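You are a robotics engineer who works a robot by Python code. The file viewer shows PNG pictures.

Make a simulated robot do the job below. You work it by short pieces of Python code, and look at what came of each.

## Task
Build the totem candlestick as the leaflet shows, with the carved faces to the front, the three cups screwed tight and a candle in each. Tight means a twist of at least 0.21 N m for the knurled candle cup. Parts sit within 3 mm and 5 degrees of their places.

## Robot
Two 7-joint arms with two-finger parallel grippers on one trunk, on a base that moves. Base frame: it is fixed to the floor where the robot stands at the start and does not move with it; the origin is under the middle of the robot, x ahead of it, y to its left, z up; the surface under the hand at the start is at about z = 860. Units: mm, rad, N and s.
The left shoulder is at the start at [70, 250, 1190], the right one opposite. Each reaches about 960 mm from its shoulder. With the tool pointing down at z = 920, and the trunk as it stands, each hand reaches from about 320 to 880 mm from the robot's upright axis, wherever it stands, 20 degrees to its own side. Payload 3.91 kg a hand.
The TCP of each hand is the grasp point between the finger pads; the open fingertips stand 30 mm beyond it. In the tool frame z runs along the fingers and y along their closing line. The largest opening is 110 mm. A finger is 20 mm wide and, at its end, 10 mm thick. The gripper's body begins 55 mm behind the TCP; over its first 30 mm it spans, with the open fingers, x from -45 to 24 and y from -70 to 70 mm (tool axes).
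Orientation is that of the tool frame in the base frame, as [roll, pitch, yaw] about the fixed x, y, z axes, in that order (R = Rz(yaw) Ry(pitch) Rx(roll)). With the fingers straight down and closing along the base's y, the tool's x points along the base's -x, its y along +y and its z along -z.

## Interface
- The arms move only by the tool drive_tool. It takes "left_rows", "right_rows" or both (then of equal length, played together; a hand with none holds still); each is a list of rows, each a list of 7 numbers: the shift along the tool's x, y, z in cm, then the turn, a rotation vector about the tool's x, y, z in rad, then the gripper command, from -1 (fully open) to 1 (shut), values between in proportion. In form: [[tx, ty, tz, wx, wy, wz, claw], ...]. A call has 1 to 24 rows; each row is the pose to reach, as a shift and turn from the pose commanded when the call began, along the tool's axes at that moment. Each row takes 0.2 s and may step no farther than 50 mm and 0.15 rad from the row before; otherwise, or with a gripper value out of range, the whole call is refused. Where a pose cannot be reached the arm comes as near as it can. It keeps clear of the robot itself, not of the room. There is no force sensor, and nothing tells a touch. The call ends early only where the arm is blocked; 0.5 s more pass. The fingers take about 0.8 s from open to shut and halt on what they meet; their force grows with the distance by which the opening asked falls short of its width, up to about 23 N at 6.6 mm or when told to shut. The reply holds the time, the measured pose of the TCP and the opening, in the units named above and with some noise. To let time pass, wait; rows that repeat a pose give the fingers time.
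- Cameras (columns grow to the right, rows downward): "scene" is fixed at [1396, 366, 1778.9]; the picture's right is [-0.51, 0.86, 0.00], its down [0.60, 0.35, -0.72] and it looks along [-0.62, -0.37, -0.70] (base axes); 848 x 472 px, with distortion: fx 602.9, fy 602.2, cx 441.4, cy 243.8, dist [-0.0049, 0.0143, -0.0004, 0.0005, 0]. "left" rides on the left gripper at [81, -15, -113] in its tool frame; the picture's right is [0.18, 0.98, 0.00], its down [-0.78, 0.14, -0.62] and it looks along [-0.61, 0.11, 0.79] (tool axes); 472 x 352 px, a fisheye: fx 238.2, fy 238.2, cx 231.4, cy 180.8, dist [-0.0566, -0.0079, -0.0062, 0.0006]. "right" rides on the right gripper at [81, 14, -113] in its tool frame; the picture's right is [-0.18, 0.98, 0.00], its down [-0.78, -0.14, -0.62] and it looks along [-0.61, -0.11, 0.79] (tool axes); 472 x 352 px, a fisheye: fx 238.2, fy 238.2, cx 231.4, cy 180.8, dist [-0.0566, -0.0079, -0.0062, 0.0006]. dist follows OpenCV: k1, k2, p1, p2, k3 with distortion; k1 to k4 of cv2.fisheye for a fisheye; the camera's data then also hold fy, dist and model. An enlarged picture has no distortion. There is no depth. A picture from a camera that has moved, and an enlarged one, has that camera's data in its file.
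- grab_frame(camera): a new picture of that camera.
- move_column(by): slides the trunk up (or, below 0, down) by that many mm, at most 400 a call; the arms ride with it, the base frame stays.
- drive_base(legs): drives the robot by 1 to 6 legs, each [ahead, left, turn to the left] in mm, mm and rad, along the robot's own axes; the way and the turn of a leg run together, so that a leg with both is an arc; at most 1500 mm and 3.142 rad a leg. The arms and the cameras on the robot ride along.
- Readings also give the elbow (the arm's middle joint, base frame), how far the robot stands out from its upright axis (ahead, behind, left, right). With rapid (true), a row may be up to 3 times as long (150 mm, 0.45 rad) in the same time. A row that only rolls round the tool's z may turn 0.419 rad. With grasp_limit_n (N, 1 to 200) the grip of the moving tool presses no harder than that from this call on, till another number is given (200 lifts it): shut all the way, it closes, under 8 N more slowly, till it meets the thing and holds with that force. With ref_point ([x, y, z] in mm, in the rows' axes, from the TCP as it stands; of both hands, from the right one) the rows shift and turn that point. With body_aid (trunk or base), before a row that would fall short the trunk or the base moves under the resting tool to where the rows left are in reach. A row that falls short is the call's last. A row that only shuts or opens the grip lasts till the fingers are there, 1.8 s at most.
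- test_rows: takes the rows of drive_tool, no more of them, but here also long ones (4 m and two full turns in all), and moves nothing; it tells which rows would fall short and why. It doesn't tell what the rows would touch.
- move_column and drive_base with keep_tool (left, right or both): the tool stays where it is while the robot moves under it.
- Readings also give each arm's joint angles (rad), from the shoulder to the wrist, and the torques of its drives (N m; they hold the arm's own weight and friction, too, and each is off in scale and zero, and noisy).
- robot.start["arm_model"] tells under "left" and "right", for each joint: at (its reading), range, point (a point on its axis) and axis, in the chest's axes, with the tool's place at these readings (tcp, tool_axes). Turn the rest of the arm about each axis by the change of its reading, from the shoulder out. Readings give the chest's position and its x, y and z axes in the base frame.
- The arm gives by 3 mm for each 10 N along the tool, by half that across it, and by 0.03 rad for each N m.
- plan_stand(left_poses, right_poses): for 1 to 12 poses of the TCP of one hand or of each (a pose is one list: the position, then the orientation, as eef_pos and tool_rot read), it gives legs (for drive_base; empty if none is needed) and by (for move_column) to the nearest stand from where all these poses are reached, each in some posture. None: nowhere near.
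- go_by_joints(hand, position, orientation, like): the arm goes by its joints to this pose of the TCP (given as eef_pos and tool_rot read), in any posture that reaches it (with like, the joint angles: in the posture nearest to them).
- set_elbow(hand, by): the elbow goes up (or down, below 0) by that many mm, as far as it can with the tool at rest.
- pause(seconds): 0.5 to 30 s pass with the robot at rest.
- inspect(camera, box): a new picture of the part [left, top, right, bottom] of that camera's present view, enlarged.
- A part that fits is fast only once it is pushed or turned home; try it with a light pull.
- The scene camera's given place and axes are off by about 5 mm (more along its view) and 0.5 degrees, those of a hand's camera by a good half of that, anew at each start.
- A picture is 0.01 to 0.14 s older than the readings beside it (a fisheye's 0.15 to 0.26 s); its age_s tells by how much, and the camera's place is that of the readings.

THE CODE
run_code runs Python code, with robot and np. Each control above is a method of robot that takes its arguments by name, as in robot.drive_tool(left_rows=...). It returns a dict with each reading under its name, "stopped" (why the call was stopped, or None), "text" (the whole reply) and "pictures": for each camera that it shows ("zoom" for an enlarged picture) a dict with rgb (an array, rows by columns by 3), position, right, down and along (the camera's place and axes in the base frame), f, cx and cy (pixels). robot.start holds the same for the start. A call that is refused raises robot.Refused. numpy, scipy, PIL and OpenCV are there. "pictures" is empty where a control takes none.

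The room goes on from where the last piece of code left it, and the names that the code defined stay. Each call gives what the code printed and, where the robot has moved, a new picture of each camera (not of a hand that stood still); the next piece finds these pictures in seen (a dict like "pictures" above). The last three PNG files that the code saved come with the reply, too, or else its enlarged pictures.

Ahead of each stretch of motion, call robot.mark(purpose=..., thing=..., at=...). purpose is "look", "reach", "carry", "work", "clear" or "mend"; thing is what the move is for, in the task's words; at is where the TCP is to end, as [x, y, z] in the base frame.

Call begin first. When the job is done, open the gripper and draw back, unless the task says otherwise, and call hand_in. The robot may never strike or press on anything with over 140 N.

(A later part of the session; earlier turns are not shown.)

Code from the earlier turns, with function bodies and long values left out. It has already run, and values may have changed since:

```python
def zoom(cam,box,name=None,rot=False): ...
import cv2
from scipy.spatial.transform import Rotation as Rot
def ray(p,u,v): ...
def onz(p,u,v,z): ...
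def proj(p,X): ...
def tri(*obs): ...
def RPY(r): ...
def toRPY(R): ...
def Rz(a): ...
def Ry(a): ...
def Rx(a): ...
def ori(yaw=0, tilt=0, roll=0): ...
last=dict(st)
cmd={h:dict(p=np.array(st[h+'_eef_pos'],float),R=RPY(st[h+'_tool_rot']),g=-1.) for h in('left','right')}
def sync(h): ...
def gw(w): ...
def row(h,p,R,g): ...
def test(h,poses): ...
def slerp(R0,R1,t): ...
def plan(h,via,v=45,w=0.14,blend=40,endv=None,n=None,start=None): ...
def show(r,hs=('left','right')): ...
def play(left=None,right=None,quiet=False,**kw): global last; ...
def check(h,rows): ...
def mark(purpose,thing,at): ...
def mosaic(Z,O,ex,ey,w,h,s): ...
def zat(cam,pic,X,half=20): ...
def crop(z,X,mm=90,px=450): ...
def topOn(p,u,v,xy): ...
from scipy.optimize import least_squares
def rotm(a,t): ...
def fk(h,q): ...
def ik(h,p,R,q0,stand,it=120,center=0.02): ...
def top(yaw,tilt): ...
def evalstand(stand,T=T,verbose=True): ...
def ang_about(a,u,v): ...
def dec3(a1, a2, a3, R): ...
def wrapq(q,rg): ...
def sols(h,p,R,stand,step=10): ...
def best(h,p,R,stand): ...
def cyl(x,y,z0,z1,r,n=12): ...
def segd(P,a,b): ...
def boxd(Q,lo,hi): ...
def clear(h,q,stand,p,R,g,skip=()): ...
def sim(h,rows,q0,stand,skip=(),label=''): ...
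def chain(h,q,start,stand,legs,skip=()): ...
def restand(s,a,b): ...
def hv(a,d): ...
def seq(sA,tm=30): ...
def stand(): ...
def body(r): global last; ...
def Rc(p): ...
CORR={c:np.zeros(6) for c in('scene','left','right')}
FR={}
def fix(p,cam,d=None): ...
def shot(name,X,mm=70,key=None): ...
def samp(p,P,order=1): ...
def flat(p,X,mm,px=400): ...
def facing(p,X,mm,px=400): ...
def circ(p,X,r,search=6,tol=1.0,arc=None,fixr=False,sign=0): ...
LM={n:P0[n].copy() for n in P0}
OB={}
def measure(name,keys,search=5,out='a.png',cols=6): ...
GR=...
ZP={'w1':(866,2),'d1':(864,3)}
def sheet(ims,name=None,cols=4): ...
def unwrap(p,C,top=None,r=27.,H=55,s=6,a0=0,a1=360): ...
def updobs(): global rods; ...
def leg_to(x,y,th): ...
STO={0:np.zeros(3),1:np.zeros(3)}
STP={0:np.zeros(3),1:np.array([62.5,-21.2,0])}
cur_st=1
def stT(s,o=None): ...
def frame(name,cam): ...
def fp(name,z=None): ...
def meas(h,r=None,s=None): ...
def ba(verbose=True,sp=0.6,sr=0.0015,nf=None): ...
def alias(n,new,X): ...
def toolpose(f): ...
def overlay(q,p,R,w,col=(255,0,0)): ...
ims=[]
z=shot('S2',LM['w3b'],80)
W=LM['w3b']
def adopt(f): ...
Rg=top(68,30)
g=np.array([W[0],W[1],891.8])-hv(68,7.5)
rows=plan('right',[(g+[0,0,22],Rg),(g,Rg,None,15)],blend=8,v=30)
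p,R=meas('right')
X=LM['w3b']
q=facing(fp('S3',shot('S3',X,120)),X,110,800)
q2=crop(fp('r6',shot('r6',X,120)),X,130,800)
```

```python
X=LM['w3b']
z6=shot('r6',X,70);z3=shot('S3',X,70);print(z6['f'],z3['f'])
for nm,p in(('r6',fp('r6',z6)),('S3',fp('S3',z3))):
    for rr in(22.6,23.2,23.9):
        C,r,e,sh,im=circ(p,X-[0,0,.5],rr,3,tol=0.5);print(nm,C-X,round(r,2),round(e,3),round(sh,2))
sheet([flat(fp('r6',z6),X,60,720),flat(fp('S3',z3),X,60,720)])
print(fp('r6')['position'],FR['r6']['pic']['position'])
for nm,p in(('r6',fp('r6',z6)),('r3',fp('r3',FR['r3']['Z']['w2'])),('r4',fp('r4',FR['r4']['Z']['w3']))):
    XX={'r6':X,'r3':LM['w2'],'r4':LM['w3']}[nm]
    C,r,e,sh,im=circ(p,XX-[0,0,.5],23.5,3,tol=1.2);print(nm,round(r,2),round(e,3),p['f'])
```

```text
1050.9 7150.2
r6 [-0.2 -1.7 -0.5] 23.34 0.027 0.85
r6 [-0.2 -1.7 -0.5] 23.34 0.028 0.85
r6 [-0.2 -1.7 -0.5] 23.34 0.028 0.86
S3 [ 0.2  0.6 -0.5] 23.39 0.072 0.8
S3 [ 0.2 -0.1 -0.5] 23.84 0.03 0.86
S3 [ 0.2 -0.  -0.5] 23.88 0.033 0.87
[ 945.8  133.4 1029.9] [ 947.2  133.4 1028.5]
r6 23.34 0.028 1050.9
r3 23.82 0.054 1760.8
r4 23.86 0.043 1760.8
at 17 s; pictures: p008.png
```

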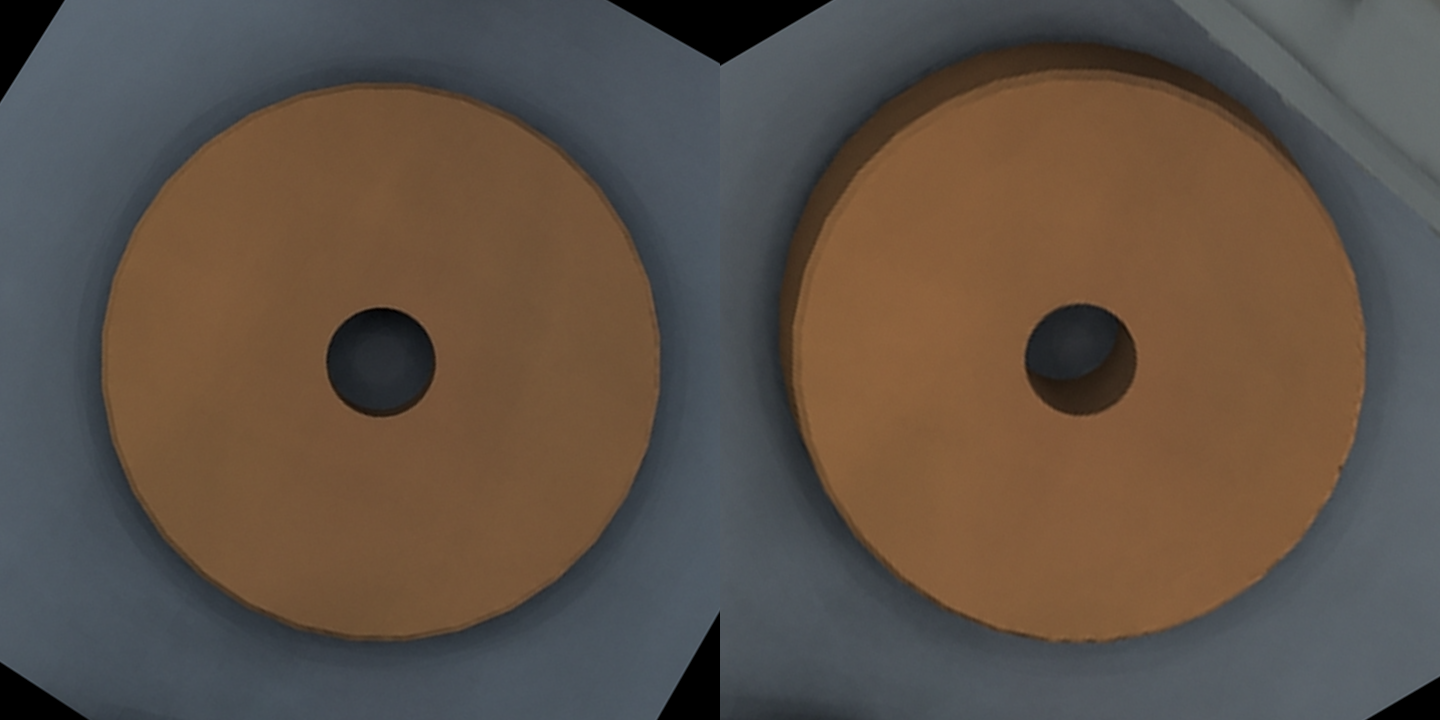

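```python
OS={};RT=dict(wash=23.9,tot=25.4)
def size(f,n,z=None,search=1.5):
    cls='wash' if n in GR['w'] else 'tot' if n in GR['tot'] else None
    if cls is None: return
    p=fp(f,z or FR[f]['Z'][n]);d=Rc(p)@OB[f,n];dz=-.5 if cls=='wash' else 0;X=p['position']+d*(LM[n][2]+dz-p['position'][2])/d[2]
    H_,W_=p['rgb'].shape[:2];uv=proj(p,X+np.array([[27,0,0],[-27,0,0],[0,27,0],[0,-27,0]]))
    if uv.min()<0 or uv[:,0].max()>W_ or uv[:,1].max()>H_: return
    C,r,e,sh,im=circ(p,X,RT[cls]-(0 if cls=='tot' or FR[f]['cam']=='scene' else .1),0.4,tol=0.5 if FR[f]['cam']=='scene' else 1)
    if sh>0.75 and n!='white': OS[f,n]=(cls,dz,r/(p['position'][2]-X[2]));print(f,n,round(r,2),round(e,3),round(sh,2))
def ba(verbose=True,sp=0.6,sr=0.0015,only=None):
    fr=[f for f in FR if FR[f]['cam']!='scene' and any(k[0]==f for k in OB)];lm=[n for n in LM if any(k[1]==n for k in OB)];cams=list(CORR);sts=[s for s in STO if s]
    x0=np.r_[np.concatenate([CORR[c] for c in cams]),np.concatenate([FR[f]['d'] for f in fr]),np.concatenate([LM[n] for n in lm]),np.concatenate([STO[s] for s in sts]),RT['wash'],RT['tot']]
    obs=list(OB.items());fs=sorted(set(k[0] for k,_ in obs));RC={f:Rc(FR[f]['pic']) for f in fs};L0_={n:LM[n].copy() for n in lm}
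    fi=np.array([fs.index(k[0]) for k,_ in obs]);li=np.array([lm.index(k[1]) for k,_ in obs]);dd=np.array([d for _,d in obs]);sc=np.array([FR[k[0]]['cam']=='scene' for k,_ in obs])
    oss=[(fs.index(f),n,*v) for (f,n),v in OS.items() if (f,n) in OB]
    def un(x):
        C={c:x[6*i:6*i+6] for i,c in enumerate(cams)};o=18;D={f:x[o+6*i:o+6*i+6] for i,f in enumerate(fr)};o+=6*len(fr)
        L={n:x[o+3*i:o+3*i+3] for i,n in enumerate(lm)};o+=3*len(lm);S={s:x[o+3*i:o+3*i+3] for i,s in enumerate(sts)};S[0]=np.zeros(3)
        return C,D,L,S,dict(wash=x[-2],tot=x[-1])
    def res(x,split=False):
        C,D,L,S,RR=un(x);cs=np.array([C[FR[f]['cam']]+D.get(f,0) for f in fs]);dR=Rot.from_rotvec(cs[:,3:]).as_matrix();TT={s:stT(s,S[s]) for s in S}
        Ps=np.array([TT[FR[f]['st']][0]@(FR[f]['pic']['position']+RC[f]@cs[i,:3])+TT[FR[f]['st']][1] for i,f in enumerate(fs)])
        Rs=np.array([TT[FR[f]['st']][0]@RC[f]@dR[i] for i,f in enumerate(fs)])
        v=np.einsum('nji,nj->ni',Rs[fi],np.array([L[n] for n in lm])[li]-Ps[fi]);l=np.linalg.norm(v,axis=1);e=v-dd*l[:,None]
        es=np.array([RR[c]-k*(Ps[i,2]-L[n][2]-dz) for i,n,c,dz,k in oss])
        if split: return np.linalg.norm(e,axis=1),es
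        r=np.r_[(e/np.where(sc,0.1,0.04+0.0002*l)[:,None]).ravel(),es/0.04];r=r/np.sqrt(np.sqrt(1+(r/3)**2))
        pr=[C['scene']/np.array([5,5,8,.009,.009,.009]),C['left']/np.array([3,3,4,.005,.005,.005]),C['right']/np.array([3,3,4,.005,.005,.005])]
        pr+=[D[f]/np.array([sp]*3+[sr]*3)/FR[f].get('loose',1) for f in fr]+[(L[n]-L0_[n])/200 for n in lm]+[S[s]/np.array([8,8,.012]) for s in sts]
        for g in GR.values():
            g=[n for n in g if n in L]
            if len(g)>1: z=np.array([L[n][2] for n in g]);pr.append((z-z.mean())/0.1)
        pr+=[[(L[n][2]-z)/s] for n,(z,s) in ZP.items() if n in L]
        pr.append((L['tipR'][:2]+L['tipL'][:2]-2*L['tipM'][:2])/0.05)
        pr.append([(np.linalg.norm(L['tipR']-L['tipL'])-np.linalg.norm(L['bar0']-L['bar2']))/0.1])
        return np.r_[r,np.concatenate(pr)]
    old=stT(cur_st)
    s=least_squares(res,x0,x_scale=np.r_[np.tile([1,1,1,.002,.002,.002],3+len(fr)),np.ones(3*len(lm)),np.tile([1,1,.002],len(sts)),.1,.1],max_nfev=12)
    C,D,L,S,RR=un(s.x);CORR.update(C);LM.update({n:L[n].copy() for n in L});STO.update(S);RT.update(RR)
    new=stT(cur_st)
    for h in cmd:
        cmd[h]['p']=new[0]@old[0].T@(cmd[h]['p']-old[1])+new[1];cmd[h]['R']=new[0]@old[0].T@cmd[h]['R']
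    for f in fr: FR[f]['d']=D[f]
    mm,es=res(s.x,True)
    if verbose:
        print('cost %.1f n %d'%(s.cost,len(obs)),'worst',[(obs[i][0],round(float(mm[i]),2)) for i in np.argsort(mm)[::-1][:4]],'size res',np.round(es*100).tolist()[-8:],{k:round(float(v),2) for k,v in RT.items()})
        for c in cams: print(c,C[c][:3],np.degrees(C[c][3:]).round(2).tolist())
        for f in fr[-4:]: print(f,D[f][:3],np.degrees(D[f][3:]).round(2).tolist())
        print('stand',cur_st,STO[cur_st][:2],round(np.degrees(STO[cur_st][2]),2))
FR['r6']['Z']['w3b']=z6;FR['S2']['Z']['w3b']=z3
for (f,n) in list(OB):
    if n in FR[f]['Z']: size(f,n)
ZP={'w1':(866,6)}
ba();print({k:v.round(1).tolist() for k,v in LM.items()})
p,R=toolpose('r6');print(p)
ims=[]
for s in(1,-1):
    X=p+R@[5,s*38,28]
    ims.append(overlay(facing(fp('S3',shot('S3',X,50)),X,30,480),p,R,72.2));ims.append(overlay(crop(fp('r6',shot('r6',X,40)),X,30,480),p,R,72.2))
sheet(ims)
```

```text
S blue 25.47 0.036 0.95
S brownA 25.46 0.03 0.92
S brownB 25.46 0.019 0.94
S yellow 25.45 0.017 0.91
S greenA 25.45 0.023 0.98
S w1 23.88 0.028 1.0
S w2 23.89 0.031 1.0
S w3 23.87 0.035 0.99
l2 brownB 25.54 0.048 0.93
l2 w2 23.97 0.047 0.89
l2 w1 23.9 0.057 0.86
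S greenB 25.49 0.038 0.96
r3 w1 23.82 0.056 0.97
r3 w2 23.82 0.054 0.88
r3 w3 23.92 0.069 0.87
r3 yellow 25.44 0.027 1.0
r3 brownB 25.47 0.035 0.94
r3 greenA 25.48 0.035 0.94
S2 w3b 23.88 0.033 0.87
r4 w3 23.86 0.044 0.96
r4 greenB 25.43 0.063 0.88
r5 w3b 23.83 0.033 0.95
r6 w3b 23.34 0.028 0.85
cost 23.3 n 61 worst [(('r2', 'bar2'), 0.18), (('r2', 'cupB'), 0.17), (('l2', 'd1'), 0.13), (('r2', 'bar1'), 0.13)] size res [2.0, -1.0, -2.0, -1.0, -1.0, 1.0, 0.0, 7.0] {'wash': 23.95, 'tot': 25.55}
scene [ 4.   2.1 -5.4] [-0.24, -0.04, 0.21]
left [5.8 0.4 3.4] [0.14, 0.09, -0.17]
right [-1.4 -0.8 -2.6] [0.06, -0.03, 0.17]
r3 [ 0.1 -0.2  1.3] [-0.05, 0.0, -0.03]
r4 [ 2.6  1.3 -0.6] [-0.25, 0.21, 0.34]
r5 [0.6 0.5 0.7] [-0.02, 0.01, -0.01]
r6 [-0.4 -0.6 -1.7] [0.05, -0.02, -0.0]
stand 1 [0.4 1.5] -0.04
{'blue': [585.5, -620.1, 914.2], 'brownA': [477.1, -639.2, 914.2], 'brownB': [717.0, -153.4, 914.2], 'white': [927.3, -192.0, 914.2], 'yellow': [884.7, -97.5, 914.2], 'greenA': [485.8, -60.9, 914.2], 'greenB': [404.8, 423.5, 914.2], 'd1': [801.5, -543.7, 864.0], 'd2': [774.1, -332.9, 864.0], 'd3': [902.4, -406.4, 864.0], 'w1': [906.2, -300.8, 865.0], 'w2': [825.5, -204.3, 865.0], 'w3': [948.1, 79.0, 865.0], 'cupA': [405.0, 25.9, 896.1], 'cupB': [383.5, 178.7, 896.0], 'cupC': [962.6, -53.4, 896.1], 'bar0': [472.6, 69.6, 868.9], 'bar1': [466.6, 169.7, 868.8], 'bar2': [460.5, 269.7, 868.8], 'tipR': [610.2, -479.6, 1028.1], 'tipM': [564.5, -390.3, 1083.3], 'tipL': [518.7, -301.1, 1028.1], 'w3b': [933.1, 133.5, 865.0]}
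[929.7 128.  892.6]
at 17 s; pictures: p009.png
```

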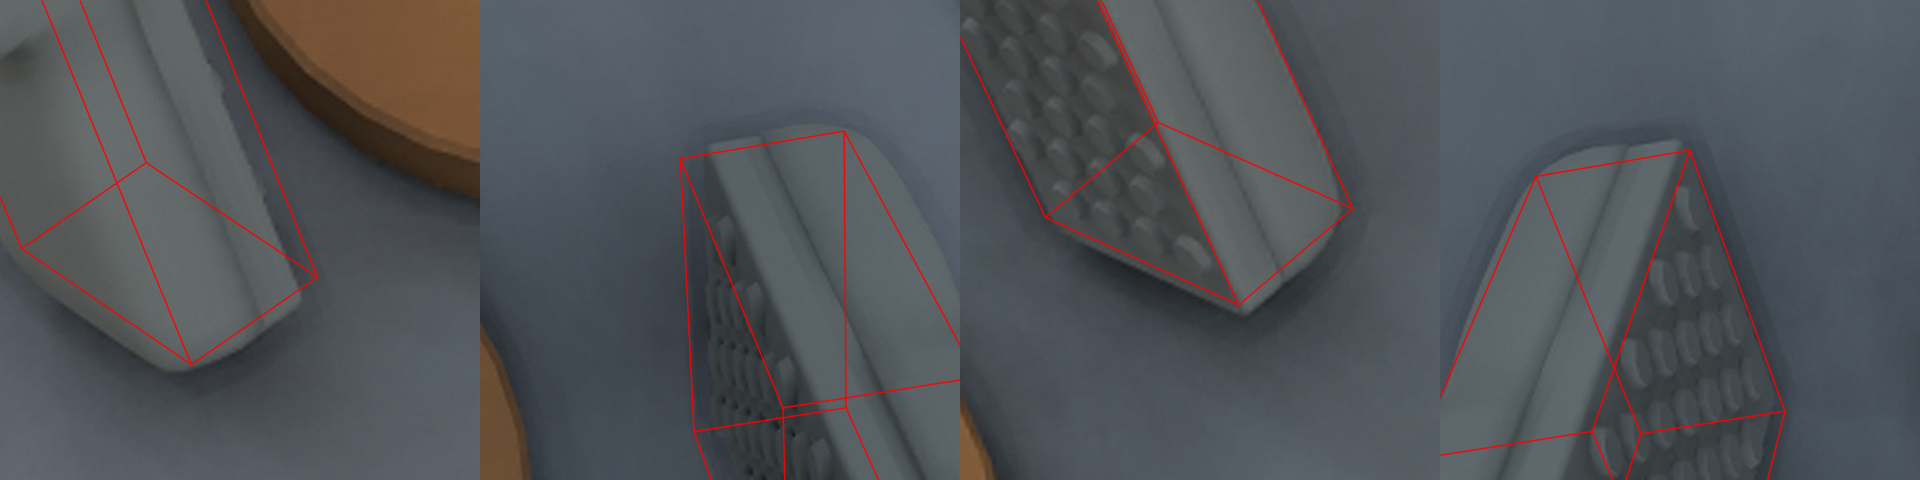

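```python
FR['r6']['loose']=8
last=robot.pause(seconds=0.5);show(last,['right'])
frame('r7','right');frame('S4','scene')
FR['r7']['Z']['w3b']=shot('r7',LM['w3b'],70);measure('r7',['w3b'],3,None);size('r7','w3b')
ba();print(LM['w3b'],LM['tipM'])
p,R=toolpose('r7');print(p)
ims=[]
for s in(1,-1):
    X=p+R@[5,s*38,28]
    ims.append(overlay(facing(fp('S4',shot('S4',X,50)),X,30,480),p,R,72.2));ims.append(overlay(crop(fp('r7',shot('r7',X,40)),X,30,480),p,R,72.2))
sheet(ims)
```

```text
right p [929.6 127.3 891. ] err [-0.4  0.3 -0.8] rot err deg [-0.1 -0.2 -0.2] w 72.1 q [0.75, 0.77, -0.71, 1.04, -1.92, 0.98, -0.48] elb [618.0, -211.1, 1110.2]
t 17.7 stopped None
r7 w3b [933.1 132.9 865. ] d [-0.  -0.6  0. ] r 4.72 e 0.01 in 1.00
r7 w3b 24.16 0.026 0.86
cost 13.9 n 62 worst [(('r2', 'cupB'), 0.17), (('r2', 'bar2'), 0.17), (('r2', 'bar1'), 0.13), (('r2', 'bar0'), 0.12)] size res [-1.0, -2.0, -1.0, -1.0, 1.0, 3.0, 0.0, 0.0] {'wash': 23.87, 'tot': 25.46}
scene [ 3.2  0.6 -1.3] [-0.24, -0.04, 0.2]
left [3.7 0.1 4.4] [0.14, 0.09, -0.17]
right [-1.6 -0.4 -1.9] [0.05, -0.02, 0.17]
r4 [ 2.5  1.1 -1.1] [-0.21, 0.19, 0.34]
r5 [ 0.3  0.4 -0.5] [-0.02, 0.03, -0.01]
r6 [-0.5 -0.5 -3.7] [0.06, -0.01, -0.0]
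r7 [-0.3 -0.5 -0.1] [0.03, -0.02, -0.0]
stand 1 [-0.7 -0.4] -0.03
[931.7 131.6 866.3] [ 564.4 -390.5 1083.9]
[928.5 126.2 891. ]
at 18 s; pictures: scene, p010.png
```

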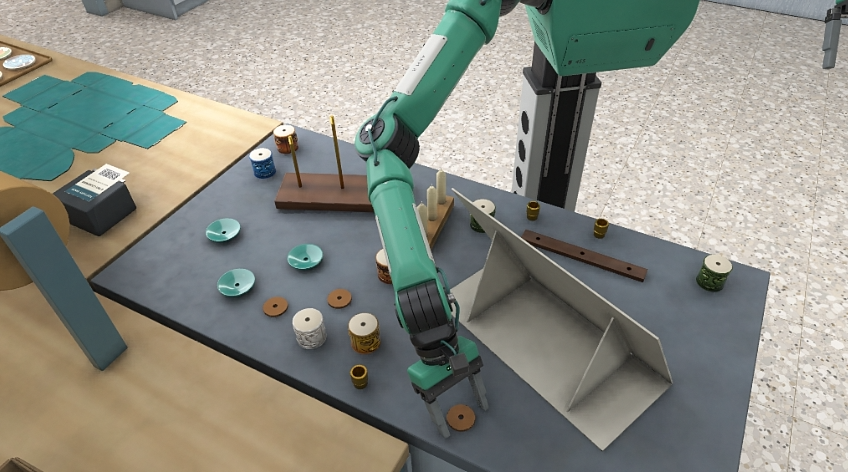

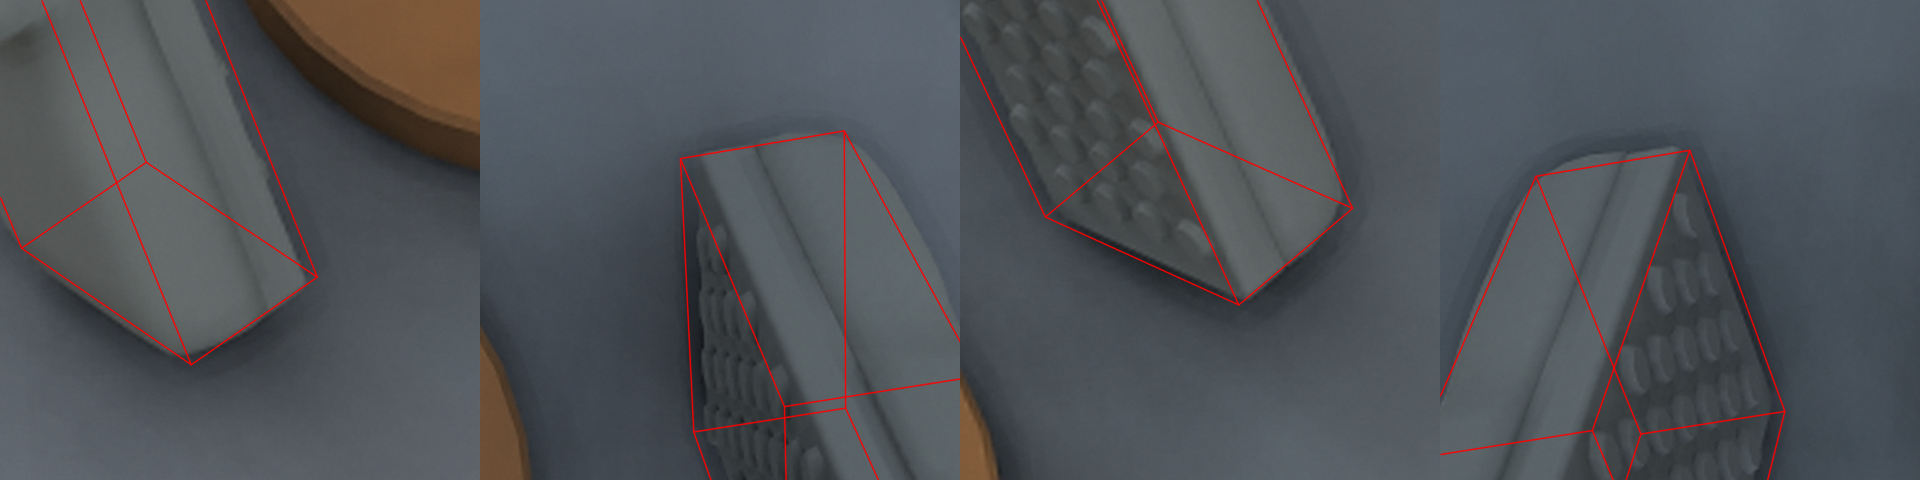

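```python
adopt('r7');updobs()
def hold(h,g=None,n=1):
    c=cmd[h];return [(c['p'],c['R'],c['g'] if g is None else g)]*n
def settle(rows,n=1): return rows+[rows[-1]]*n
mark('reach','washer',cmd['right']['p'])
r=play(right=hold('right',1.0),grasp_limit_n=10)
if 43<r['right_gripper_width']<49.5:
    p=cmd['right']['p']
    rows=plan('right',[(p+[0,-5,60],None,None,30),((890,-20,1130),top(55,30))],blend=40)
    sim('right',rows,last['right_joint angles'],stand())
    mark('carry','washer',(603,-483,925))
    r=play(right=rows)
```

```text
adopt r7 shift [-0.3  0.9 -0.8] [-0.08, -0.2, -0.21]
right p [928.8 125.4 890.9] err [ 0.3 -0.8 -0.1] rot err deg [0.  0.3 0.2] w 46.9 q [0.75, 0.77, -0.7, 1.03, -1.92, 0.98, -0.48] elb [618.0, -211.1, 1110.2]
t 19.6 stopped None
 rows 9 err 0.0 margin (0.79, 6) q [0.67, 1.29, -0.53, 1.63, -1.77, 1.22, -0.02] elb [ 604. -381. 1235.] [(36.4, 'fore', 'leaflet'), (66.9, 'upper', 'rodM'), (83.4, 'fore', 'candle2')]
right p [ 891.   -21.9 1131.6] err [ 1.  -1.9  1.6] rot err deg [-0.1  0.1 -0.2] w 46.9 q [0.67, 1.31, -0.52, 1.64, -1.76, 1.22, -0.02] elb [602.1, -380.7, 1234.6]
t 22.3 stopped None
at 22 s; pictures: scene, right
```

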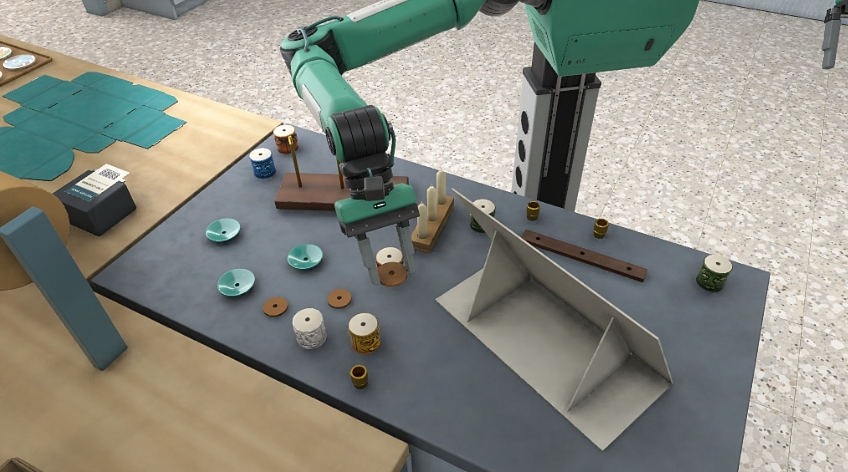

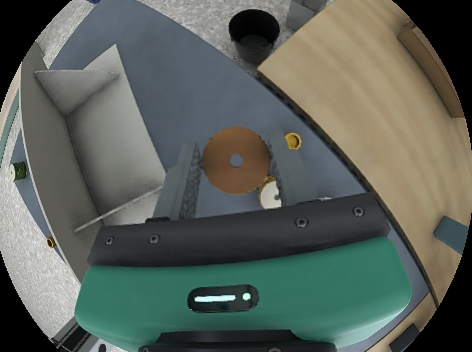

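```python
frame('r8','right');frame('S5','scene')
for f in('r5','r6','r7','r8'):
    F=FR[f];p,R=np.array(F['last']['right_eef_pos']),RPY(F['last']['right_tool_rot']);print(f,R.T@(F['pic']['position']-p),np.round(R.T@Rc(F['pic']),4).tolist())
def elbow_sim(h,q,p,R,stand_,dz):
    el0=ik(h,p,R,q,stand_,it=3,center=0)[2];ss=[x for x in sols(h,p,R,stand_,2)[0]];q=np.array(q)
    for k in range(200):
        c=[x for x in ss if np.abs(x[1]-q).max()<0.25 and (x[2][2]-el0[2])*np.sign(dz)<=abs(dz)]
        if not c: break
        b=max(c,key=lambda x:x[2][2]*np.sign(dz))
        if np.allclose(b[1],q): break
        q=b[1]
    return q
def seq(sA,up):
    sB=stand();s=dict(cmd['right']);q=np.array(last['right_joint angles']);s=restand(s,sB,sA);print('---',sA,up,s['p'])
    q=elbow_sim('right',q,s['p'],s['R'],sA,up);print(np.round(q,2).tolist())
    q,s=chain('right',q,s,sA,[('toR',[((603,-483,1065),top(27,30))]),('down',[((603,-483,925),None)]),('w2',[((603,-483,1070),None),((720,-400,1070),None),((817,-206,980),top(10,30)),((817,-206,891),None)]),
     ('toM',[((810,-220,1000),None),((640,-380,1120),top(20,30)),((557,-394,1120),None)]),('down',[((557,-394,970),None)]),
     ('w1',[((557,-394,1125),None),((750,-350,1100),None),((898,-301,970),top(-10,30)),((898,-301,891),None)]),
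     ('toL',[((860,-300,980),None),((600,-280,1080),top(20,30)),((512,-305,1065),top(27,30))]),('down',[((512,-305,925),None)]),
     ('white',[((512,-305,1070),None),((700,-250,1070),None),((915,-195,980),top(14,30)),((915,-195,915),None)]),
     ('toM',[((900,-195,1000),None),((640,-380,1140),top(27,30)),((557,-394,1140),None)]),('down',[((557,-394,965),None)]),
     ('greenA',[((557,-394,1130),None),((520,-200,1080),top(0,30)),((477,-60,1000),top(-22,30)),((477,-60,915),None)]),
     ('toR',[((500,-68,1040),None),((680,-350,1100),None),((603,-483,1090),top(27,30))]),
     ])
x,y,_,z=stand()
seq((x,y,8,z),90);seq((x,y,8,z),150)
```

```text
r5 [  80.5   13.1 -112.3] [[-0.1776, -0.7758, -0.6055], [0.9841, -0.1409, -0.1082], [-0.0014, -0.6151, 0.7885]]
r6 [  80.5   14.7 -112.2] [[-0.1795, -0.7751, -0.6057], [0.9838, -0.1419, -0.11], [-0.0007, -0.6156, 0.788]]
r7 [  80.6   14.7 -112.2] [[-0.18, -0.775, -0.6058], [0.9837, -0.1423, -0.1103], [-0.0007, -0.6158, 0.7879]]
r8 [  80.8   13.5 -112.1] [[-0.1759, -0.777, -0.6044], [0.9844, -0.1379, -0.1093], [0.0016, -0.6142, 0.7891]]
--- (62.5, -21.2, 8, 1316.0) 90 [ 746.4 -487.  1130. ]
[1.57, 1.41, -1.63, 1.63, -1.57, 0.99, 0.0]
toR rows 5 err 0.0 margin (0.52, 4) q [1.46, 1.72, -1.72, 2.0, -1.63, 0.81, -0.06] elb [ 184. -657. 1318.] [(5.4, 'fing', 'rodR'), (46.2, 'body', 'rodM'), (149.9, 'body', 'rodL')]
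down rows 5 err 0.0 margin (0.53, 4) q [1.3, 1.56, -1.94, 1.84, -1.79, 0.44, 0.03] elb [ 243. -650. 1304.] [(0.0, 'fing', 'rodR'), (24.3, 'body', 'rodM'), (49.1, 'body', 'blue')]
w2 rows 15 err 0.0 margin (0.53, 4) q [1.25, 0.73, -1.77, 1.39, -2.23, 0.77, 0.98] elb [ 494. -465. 1216.] [(0.0, 'fing', 'rodR'), (15.3, 'fore', 'rodM'), (17.7, 'body', 'brownB')]
toM rows 11 err 0.0 margin (0.2, 4) q [1.59, 1.73, -1.7, 2.31, -1.86, 1.01, 0.45] elb [ 180. -658. 1314.] [(5.3, 'fing', 'rodM'), (33.4, 'body', 'brownB'), (57.8, 'fing', 'white')]
down rows 5 err 0.0 margin (0.21, 4) q [1.4, 1.59, -1.98, 2.18, -2.31, 0.66, 0.72] elb [ 231. -653. 1308.] [(0.0, 'fing', 'rodM'), (20.2, 'body', 'rodL'), (31.5, 'body', 'rodR')]
w1 rows 15 err 0.0 margin (0.22, 4) q [1.27, 0.65, -1.78, 1.03, -2.07, 0.77, 1.01] elb [ 509. -439. 1217.] [(0.0, 'fing', 'rodM'), (28.8, 'body', 'rodL'), (31.3, 'body', 'white')]
toL rows 12 err 0.0 margin (0.04, 4) q [1.52, 1.59, -1.86, 2.48, -2.19, 0.94, 0.73] elb [ 232. -652. 1311.] [(5.3, 'fing', 'rodL'), (29.2, 'body', 'rodM'), (50.8, 'body', 'white')]
down rows 5 err 0.0 margin (0.05, 4) q [1.27, 1.41, -2.05, 2.28, -2.71, 0.71, 1.07] elb [ 296. -635. 1284.] [(0.0, 'fing', 'rodL'), (24.6, 'body', 'rodM'), (60.6, 'body', 'candle0')]
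white rows 15 err 0.0 margin (0.06, 4) q [1.32, 0.53, -1.8, 0.97, -1.83, 0.68, 0.53] elb [ 532. -394. 1227.] [(0.0, 'fing', 'rodL'), (0.0, 'fing', 'white'), (24.6, 'body', 'rodM')]
toM rows 13 err 0.0 margin (0.22, 4) q [1.75, 1.74, -1.77, 2.29, -1.73, 1.06, 0.25] elb [ 175. -658. 1305.] [(0.0, 'fing', 'white'), (25.2, 'fing', 'rodM'), (54.7, 'fing', 'yellow')]
down rows 5 err 0.0 margin (0.23, 4) q [1.52, 1.6, -2.11, 2.15, -2.19, 0.6, 0.5] elb [ 229. -653. 1307.] [(0.0, 'fing', 'rodM'), (24.3, 'body', 'rodL'), (25.1, 'body', 'rodR')]
greenA rows 15 err 23.7 margin (0.02, 4) q [1.21, 0.41, -1.97, 2.16, -2.51, 1.72, 2.42] elb [ 530. -352. 1179.] [(0.0, 'fing', 'greenA'), (0.0, 'fing', 'rodM'), (29.6, 'body', 'rodL')]
toR rows 17 err 0.0 margin (0.19, 4) q [1.63, 1.73, -1.8, 2.01, -1.62, 0.9, -0.06] elb [ 176. -658. 1310.] [(0.0, 'fing', 'greenA'), (30.2, 'fing', 'rodR'), (38.8, 'body', 'rodM')]
--- (62.5, -21.2, 8, 1316.0) 150 [ 746.4 -487.  1130. ]
[2.3, 1.32, -2.53, 1.63, -1.4, 0.81, -0.02]
toR rows 5 err 0.0 margin (0.02, 3) q [2.4, 1.84, -2.48, 2.0, -1.74, 1.04, -0.09] elb [ 169. -650. 1238.] [(5.4, 'fing', 'rodR'), (46.2, 'body', 'rodM'), (149.9, 'body', 'rodL')]
down rows 5 err 2.5 margin (0.02, 3) q [1.9, 1.55, -2.55, 1.84, -1.79, 0.43, 0.04] elb [ 246. -650. 1308.] [(0.0, 'fing', 'rodR'), (24.3, 'body', 'rodM'), (49.1, 'body', 'blue')]
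w2 rows 15 err 0.0 margin (0.06, 3) q [1.54, 0.62, -2.27, 1.39, -2.12, 0.55, 1.23] elb [ 528. -428. 1294.] [(0.0, 'fing', 'rodR'), (17.7, 'body', 'brownB'), (24.4, 'body', 'rodM')]
toM rows 11 err 0.0 margin (0.14, 3) q [2.34, 1.8, -2.35, 2.31, -1.9, 1.17, 0.39] elb [ 176. -653. 1253.] [(5.3, 'fing', 'rodM'), (33.4, 'body', 'brownB'), (57.8, 'fing', 'white')]
down rows 5 err 0.3 margin (0.02, 3) q [1.97, 1.6, -2.55, 2.18, -2.3, 0.68, 0.69] elb [ 227. -653. 1301.] [(0.0, 'fing', 'rodM'), (20.2, 'body', 'rodL'), (31.5, 'body', 'rodR')]
w1 rows 15 err 0.0 margin (0.07, 3) q [1.48, 0.57, -2.26, 1.03, -1.81, 0.58, 1.13] elb [ 534. -411. 1275.] [(0.0, 'fing', 'rodM'), (28.8, 'body', 'rodL'), (31.3, 'body', 'white')]
toL rows 12 err 0.0 margin (0.02, 3) q [2.22, 1.61, -2.55, 2.48, -2.18, 0.96, 0.71] elb [ 229. -653. 1302.] [(5.3, 'fing', 'rodL'), (29.2, 'body', 'rodM'), (50.8, 'body', 'white')]
down rows 5 err 0.0 margin (0.02, 3) q [1.69, 1.33, -2.53, 2.28, -2.8, 0.67, 1.25] elb [ 326. -625. 1315.] [(0.0, 'fing', 'rodL'), (24.6, 'body', 'rodM'), (60.6, 'body', 'candle0')]
white rows 15 err 0.0 margin (0.02, 3) q [1.49, 0.46, -2.22, 0.97, -1.53, 0.51, 0.57] elb [ 549. -369. 1279.] [(0.0, 'fing', 'rodL'), (0.0, 'fing', 'white'), (24.6, 'body', 'rodM')]
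toM rows 13 err 0.0 margin (0.12, 3) q [2.43, 1.82, -2.35, 2.29, -1.78, 1.23, 0.22] elb [ 176. -651. 1243.] [(0.0, 'fing', 'white'), (25.2, 'fing', 'rodM'), (54.7, 'fing', 'yellow')]
down rows 5 err 1.2 margin (0.02, 3) q [1.97, 1.61, -2.55, 2.15, -2.18, 0.62, 0.48] elb [ 225. -653. 1301.] [(0.0, 'fing', 'rodM'), (24.3, 'body', 'rodL'), (25.1, 'body', 'rodR')]
greenA rows 15 err 24.4 margin (0.02, 4) q [1.41, 0.31, -2.18, 2.16, -2.39, 1.58, 2.6] elb [ 557. -311. 1245.] [(0.0, 'fing', 'greenA'), (0.0, 'fing', 'rodM'), (29.6, 'body', 'rodL')]
toR rows 17 err 0.0 margin (0.19, 4) q [2.06, 1.77, -2.16, 2.01, -1.66, 0.99, -0.07] elb [ 172. -656. 1278.] [(0.0, 'fing', 'greenA'), (30.2, 'fing', 'rodR'), (38.8, 'body', 'rodM')]
at 22 s; pictures: none, as the robot has not moved
```

```python
def mount_of(fs):
    ps=[];Rs=[]
    for f in fs:
        F=FR[f];h=F['cam'];p,R=np.array(F['last'][h+'_eef_pos']),RPY(F['last'][h+'_tool_rot']);ps.append(R.T@(F['pic']['position']-p));Rs.append(R.T@Rc(F['pic']))
    return np.mean(ps,0),Rot.from_matrix(Rs).mean().as_matrix()
MOUNT={'right':mount_of(['r5','r7','r7','r8'])}
def toolpose(f):
    F=FR[f];D,t=stT(F['st']);Rn=D@Rc(F['pic']);pn=D@F['pic']['position']+t
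    pc=pn+Rn@F['d'][:3];Rn=Rn@Rot.from_rotvec(F['d'][3:]).as_matrix();m,Rm=MOUNT[F['cam']]
    R=Rn@Rm.T;return pc-R@m,R
def held(f,guess,cls='wash',rh=4.66,search=4,pic=True):
    """centre of the held part's top in the tool frame, from its hole and its outer circle"""
    p,R=toolpose(f);X=p+R@np.array(guess,float);z=shot(f,X,80);q=fp(f,z);o=q['position']
    C,r,e,sh,im=circ(q,X,rh,search,tol=1);ro={'wash':RT['wash'],'tot':RT['tot']}.get(cls,cls);dz=-.5 if cls=='wash' else 0
    C2,r2,e2,sh2,im2=circ(q,o+(C-o)*(C[2]+dz-o[2])/(C[2]-o[2]),ro*r/rh,0.6,tol=0.8)
    k=ro/r2;C=o+(C-o)*k;print('held',f,'r %.2f (%.2f) outer %.2f (%.2f) tool'%(r,sh,r2,sh2),R.T@(C-p),'conc',(o+(C2-o)*k-C)[:2])
    if pic: sheet([im,im2])
    return R.T@(C-p)
p7,R7=toolpose('r7');print('before closing',R7.T@(LM['w3b']-p7),R7.T@[0,0,1]*100)
hT=held('r8',R7.T@(LM['w3b']-p7));upT=R7.T@[0,0,1]
def drive(x,y,th):
    global cur_st,last
    r=robot.drive_base(legs=[leg_to(x,y,th)]);last=r
    cur_st=max(STO)+1;STO[cur_st]=np.zeros(3);STP[cur_st]=np.array([*r['robot x, y, heading'][:2],0])
    for h in cmd: sync(h)
    print(r['robot x, y, heading'],r['stopped'],r['time'])
drive(45,10,5)
last=robot.set_elbow(hand='right',by=110);show(last,['right'])
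def levelR(upT,heading):
    """tool orientation with the given heading in which the held part's axis is upright"""
    R=top(heading,0);u=R@upT;ax=np.cross(u,[0,0,1.]);s=np.linalg.norm(ax)
    return (rotm(ax/s,np.arctan2(s,u[2])) if s>1e-9 else np.eye(3))@R
Rp=levelR(upT,27);tgt=LM['tipR']+[0,0,6+14]-Rp@hT
rows=settle(plan('right',[(tgt+[20,0,35],Rp),(tgt,Rp,None,20)],blend=25),1)
sim('right',rows,last['right_joint angles'],stand());print(check('right',rows))
```

```text
before closing [-6.9  0.2 24.5] [ 49.9   0.3 -86.6]
held r8 r 4.42 (1.00) outer 23.71 (0.93) tool [-7.4 -0.  25.6] conc [-0.2  0.2]
[42.2, 14.7, 0.085] None 24.5
right p [ 701.3 -492.5 1130.2] err [0.  0.1 0.4] rot err deg [ 0.  -0.1 -0. ] w 46.9 q [1.8, 1.41, -1.9, 1.64, -1.54, 0.94, 0.0] elb [248.5, -613.1, 1340.3]
t 27.3 stopped None
 rows 6 err 0.0 margin (0.61, 3) q [1.74, 1.61, -1.96, 1.85, -1.55, 0.84, -0.17] elb [ 172. -625. 1317.] [(14.8, 'fing', 'rodR'), (52.7, 'body', 'rodM'), (154.3, 'body', 'rodL')]
every row is in reach
at 27 s; pictures: scene, right, left, p011.png
```

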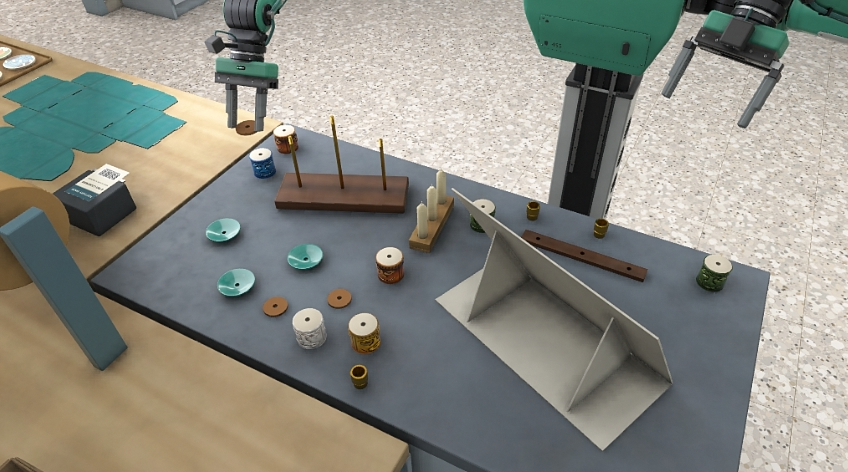

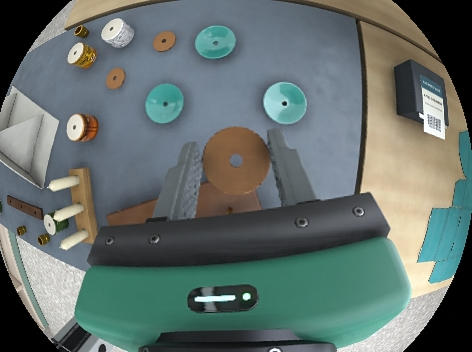

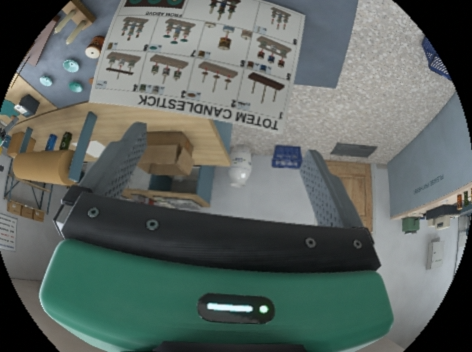

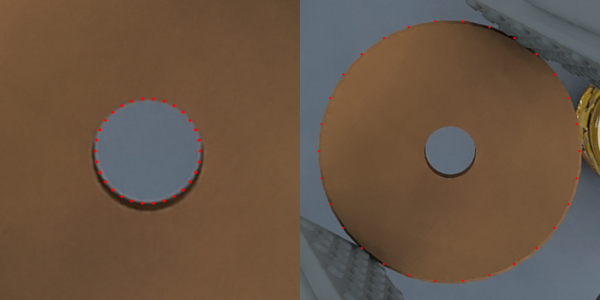

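```python
def meas2(f,keys,search=5,pics=False):
    for n in keys:
        if n not in FR[f]['Z']:
            z=shot(f,LM[n],70 if n in GR['w']+GR['tot'] else 40,n)
    measure(f,[n for n in keys if n in FR[f]['Z']],search,'x' if pics else None,8)
    for n in keys:
        if (f,n) in OB: size(f,n)
frame('r9','right');frame('S6','scene')
meas2('r9',['d1','d2','d3','w1','w2','white','yellow','brownB','cupC','greenA','cupA','cupB'],8)
ba();adopt('r9')
p,R=toolpose('r9');X=p+R@[60,0,-110];q=facing(fp('S6',shot('S6',X,260)),X,220,880)
im=q['rgb'].copy()
for pt,col in(([81,14,-113],(255,0,0)),([24,0,-55],(0,255,0)),([0,0,0],(0,0,255))):
    cv2.circle(im,tuple(proj(q,p+R@np.array(pt,float)).astype(int).tolist()),4,col,-1)
sheet([im])
```

```text
r9 d1 [ 801.9 -545.1  865.3] d [ 1.3 -1.7  0. ] r 4.66 e 0.02 in 1.00
r9 d2 [ 774.9 -334.5  865.4] d [ 1.6 -1.2  0. ] r 4.68 e 0.02 in 1.00
r9 d3 [ 902.8 -408.1  865.4] d [ 1.7 -1.7  0. ] r 4.66 e 0.01 in 1.00
r9 w1 [ 907.  -302.5  866.3] d [ 2.  -1.3  0. ] r 4.67 e 0.01 in 1.00
r9 w2 [ 826.6 -205.8  866.3] d [ 2.1 -0.8  0. ] r 4.69 e 0.01 in 1.00
r9 white [ 928.3 -193.9  915.3] d [ 2.4 -1.1  0. ] r 4.69 e 0.01 in 1.00
r9 yellow [886.  -99.1 915.3] d [ 2.6 -0.4  0. ] r 4.69 e 0.01 in 1.00
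r9 brownB [ 718.3 -154.4  915.3] d [ 2.  -0.1  0. ] r 4.69 e 0.02 in 1.00
r9 cupC [964.  -55.1 897.3] d [ 2.8 -0.5  0. ] r 11.01 e 0.05 in 1.00
r9 greenA [486.6 -60.7 915.3] d [0.7 1.5 0. ] r 4.69 e 0.02 in 1.00
r9 cupA [405.4  26.8 897.3] d [0.1 2.5 0. ] r 11.05 e 0.04 in 0.95
r9 cupB [384.  181.  897.2] d [0.  4.4 0. ] r 11.06 e 0.05 in 0.99
r9 w1 23.85 0.041 0.88
r9 w2 23.93 0.051 0.94
r9 yellow 25.6 0.024 1.0
r9 brownB 25.6 0.041 0.9
r9 greenA 25.67 0.034 0.97
cost 23.3 n 74 worst [(('r2', 'cupB'), 0.21), (('r9', 'cupB'), 0.16), (('r2', 'bar2'), 0.16), (('r2', 'bar1'), 0.13)] size res [3.0, 0.0, 0.0, 8.0, 0.0, -4.0, -4.0, -11.0] {'wash': 23.87, 'tot': 25.49}
scene [ 3.6  0.5 -1.6] [-0.25, -0.05, 0.18]
left [3.7 0.1 4.1] [0.14, 0.11, -0.17]
right [-1.7 -0.5 -1.6] [0.08, 0.02, 0.15]
r5 [ 0.3  0.4 -0.6] [-0.03, 0.03, -0.01]
r6 [-0.5 -0.5 -3.9] [0.06, -0.01, -0.0]
r7 [-0.3 -0.4 -0.2] [0.03, -0.01, -0.0]
r9 [ 0.1 -0.1  0.8] [0.07, 0.06, -0.0]
stand 2 [-2.8  0.9] 0.11
adopt r9 shift [ 0.8 -1.   0.6] [0.14, -0.16, 0.06]
at 27 s; pictures: p012.png
```

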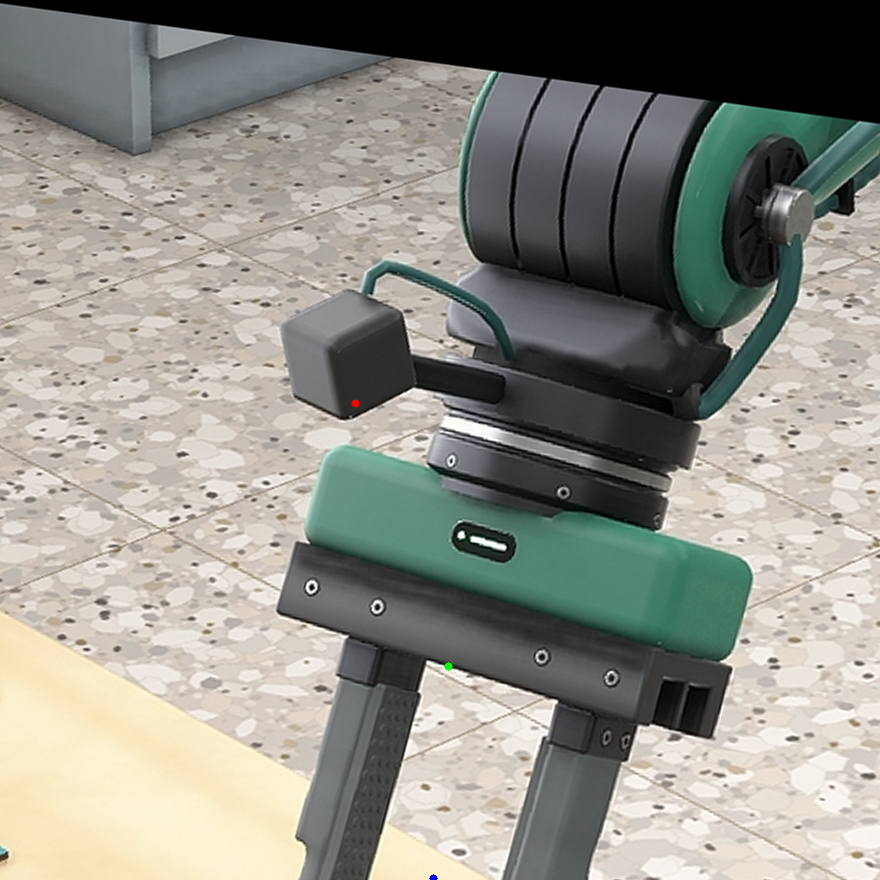

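```python
updobs()
Rp=levelR(upT,27);tgt=LM['tipR']+[0,0,6+8]-Rp@hT
rows=settle(plan('right',[(tgt+[15,0,30],Rp),(tgt,Rp,None,20)],blend=25),1)
mark('carry','washer',tgt-[0,0,145])
r=play(right=rows)
frame('r10','right');frame('S7','scene')
p,R=toolpose('r10');X=p+R@hT;print(X,X-LM['tipR'])
q=fp('r10',shot('r10',X,70));q2=facing(fp('S7',shot('S7',X,90)),X-[0,0,10],80,720)
sheet([flat(q,X,30,720),q2])
```

```text
right p [ 600.8 -480.5 1068.1] err [-3.5  1.7 -0.4] rot err deg [-0.2  0.1 -0.2] w 46.9 q [1.68, 1.62, -1.92, 1.87, -1.57, 0.83, -0.15] elb [170.0, -628.2, 1317.9]
t 29.3 stopped None
[ 608.9 -476.4 1043.7] [-1.1  3.  15. ]
at 29 s; pictures: scene, right, p013.png
```

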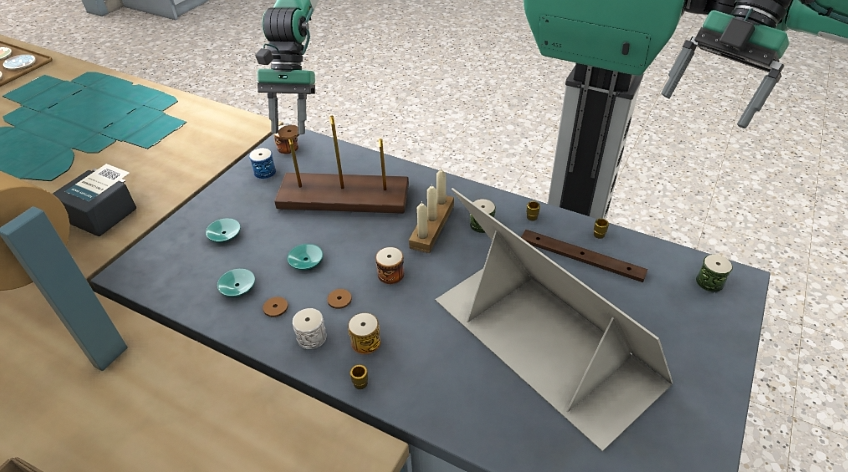

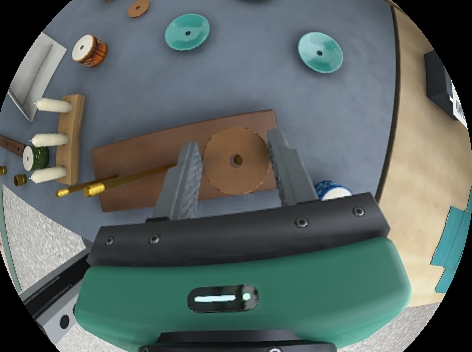

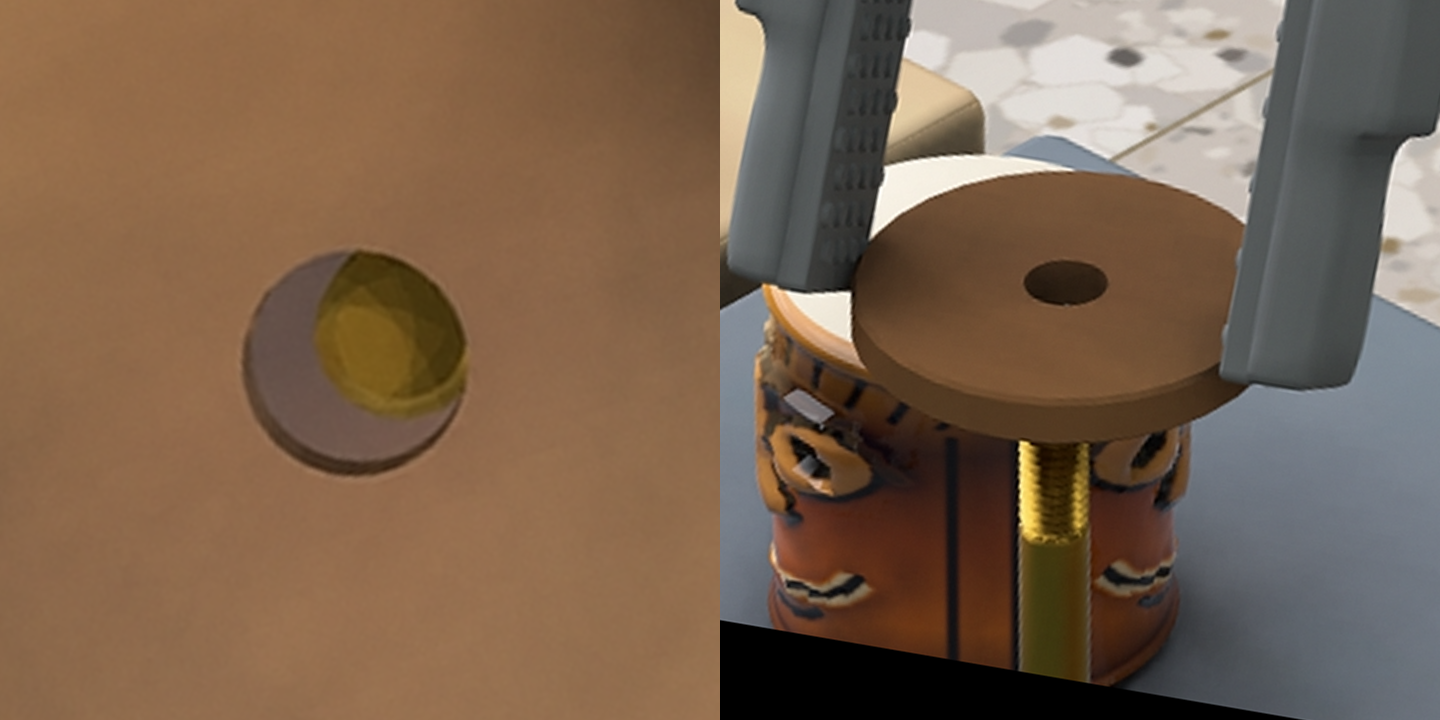

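```python
last=robot.pause(seconds=0.5);show(last,['right'])
FR.pop('r10');frame('r10','right');frame('S7','scene')
meas2('r10',['d1','d2','w2','brownB','tipL','tipM','greenA','cupA'],2.5,True)
ba()
p,R=toolpose('r10');X=p+R@hT;print(p-cmd['right']['p'],X-LM['tipR'])
z=shot('r10',X,70);q=fp('r10',z);q2=fp('S7',shot('S7',X,90))
C,r,e,sh,im=circ(q2,X,4.66,3);print('scene hole',C-X,r)
C,r,e,sh,im2=circ(q,LM['tipR'],3,1.5,fixr=True);print('tip',C-LM['tipR'],e,sh)
sheet([flat(q,X,30,600),im,im2])
```

```text
right p [ 600.9 -480.5 1068. ] err [-3.4  1.7 -0.5] rot err deg [-0.2  0.1 -0.2] w 46.9 q [1.68, 1.62, -1.92, 1.87, -1.57, 0.83, -0.15] elb [171.9, -627.0, 1318.7]
t 29.8 stopped None
r10 d1 [ 801.4 -540.6  865.2] d [0.6 2.6 0. ] r 4.68 e 0.01 in 1.00
r10 d2 [ 773.7 -329.7  865.2] d [0.3 3.4 0. ] r 4.69 e 0.01 in 1.00
r10 w2 [ 824.8 -201.7  866.2] d [0.3 3.2 0. ] r 4.14 e 0.07 in 0.72
r10 brownB [ 716.5 -152.   915.2] d [0.2 2.1 0. ] r 4.41 e 0.13 in 0.54
r10 tipL [ 520.8 -302.4 1028.7] d [ 2.1 -0.9  0. ] r 2.75 e 0.09 in 0.73
r10 tipM [ 565.4 -392.6 1083.8] d [ 1.  -2.1  0. ] r 2.65 e 0.13 in 0.54
r10 greenA [484.6 -59.7 915.3] d [-1.2  2.4  0. ] r 3.96 e 0.15 in 0.51
r10 cupA [405.5  26.4 897.3] d [0.3 2.  0. ] r 11.27 e 0.16 in 0.49
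r10 w2 24.02 0.051 0.88
cost 122.4 n 82 worst [(('r10', 'cupA'), 1.56), (('r10', 'tipL'), 1.3), (('r10', 'd2'), 1.22), (('r10', 'greenA'), 0.4)] size res [0.0, -0.0, 8.0, 0.0, -5.0, -6.0, -12.0, -29.0] {'wash': 23.88, 'tot': 25.5}
scene [ 5.2  0.3 -1.2] [-0.26, -0.11, 0.13]
left [ 3.5 -0.2  3.4] [0.15, 0.19, -0.2]
right [-2.1 -0.9 -1.7] [-0.01, 0.14, 0.11]
r6 [-0.5 -0.6 -3.5] [0.07, -0.01, -0.0]
r7 [-0.2 -0.5  0.1] [0.03, -0.01, -0.0]
r9 [ 0.3 -0.2  0.9] [0.11, 0.02, -0.12]
r10 [-0.4  0.3 -1.7] [-0.23, 0.25, 0.17]
stand 2 [-2.   2.5] 0.01
[-1.3  2.4  2.7] [-1.6  2.8 17.1]
scene hole [3.4 1.  0. ] 4.649681759112839
tip [-1.8  2.   0. ] 0.15321208478504028 0.49166666666666664
at 30 s; pictures: scene, p015.png
```

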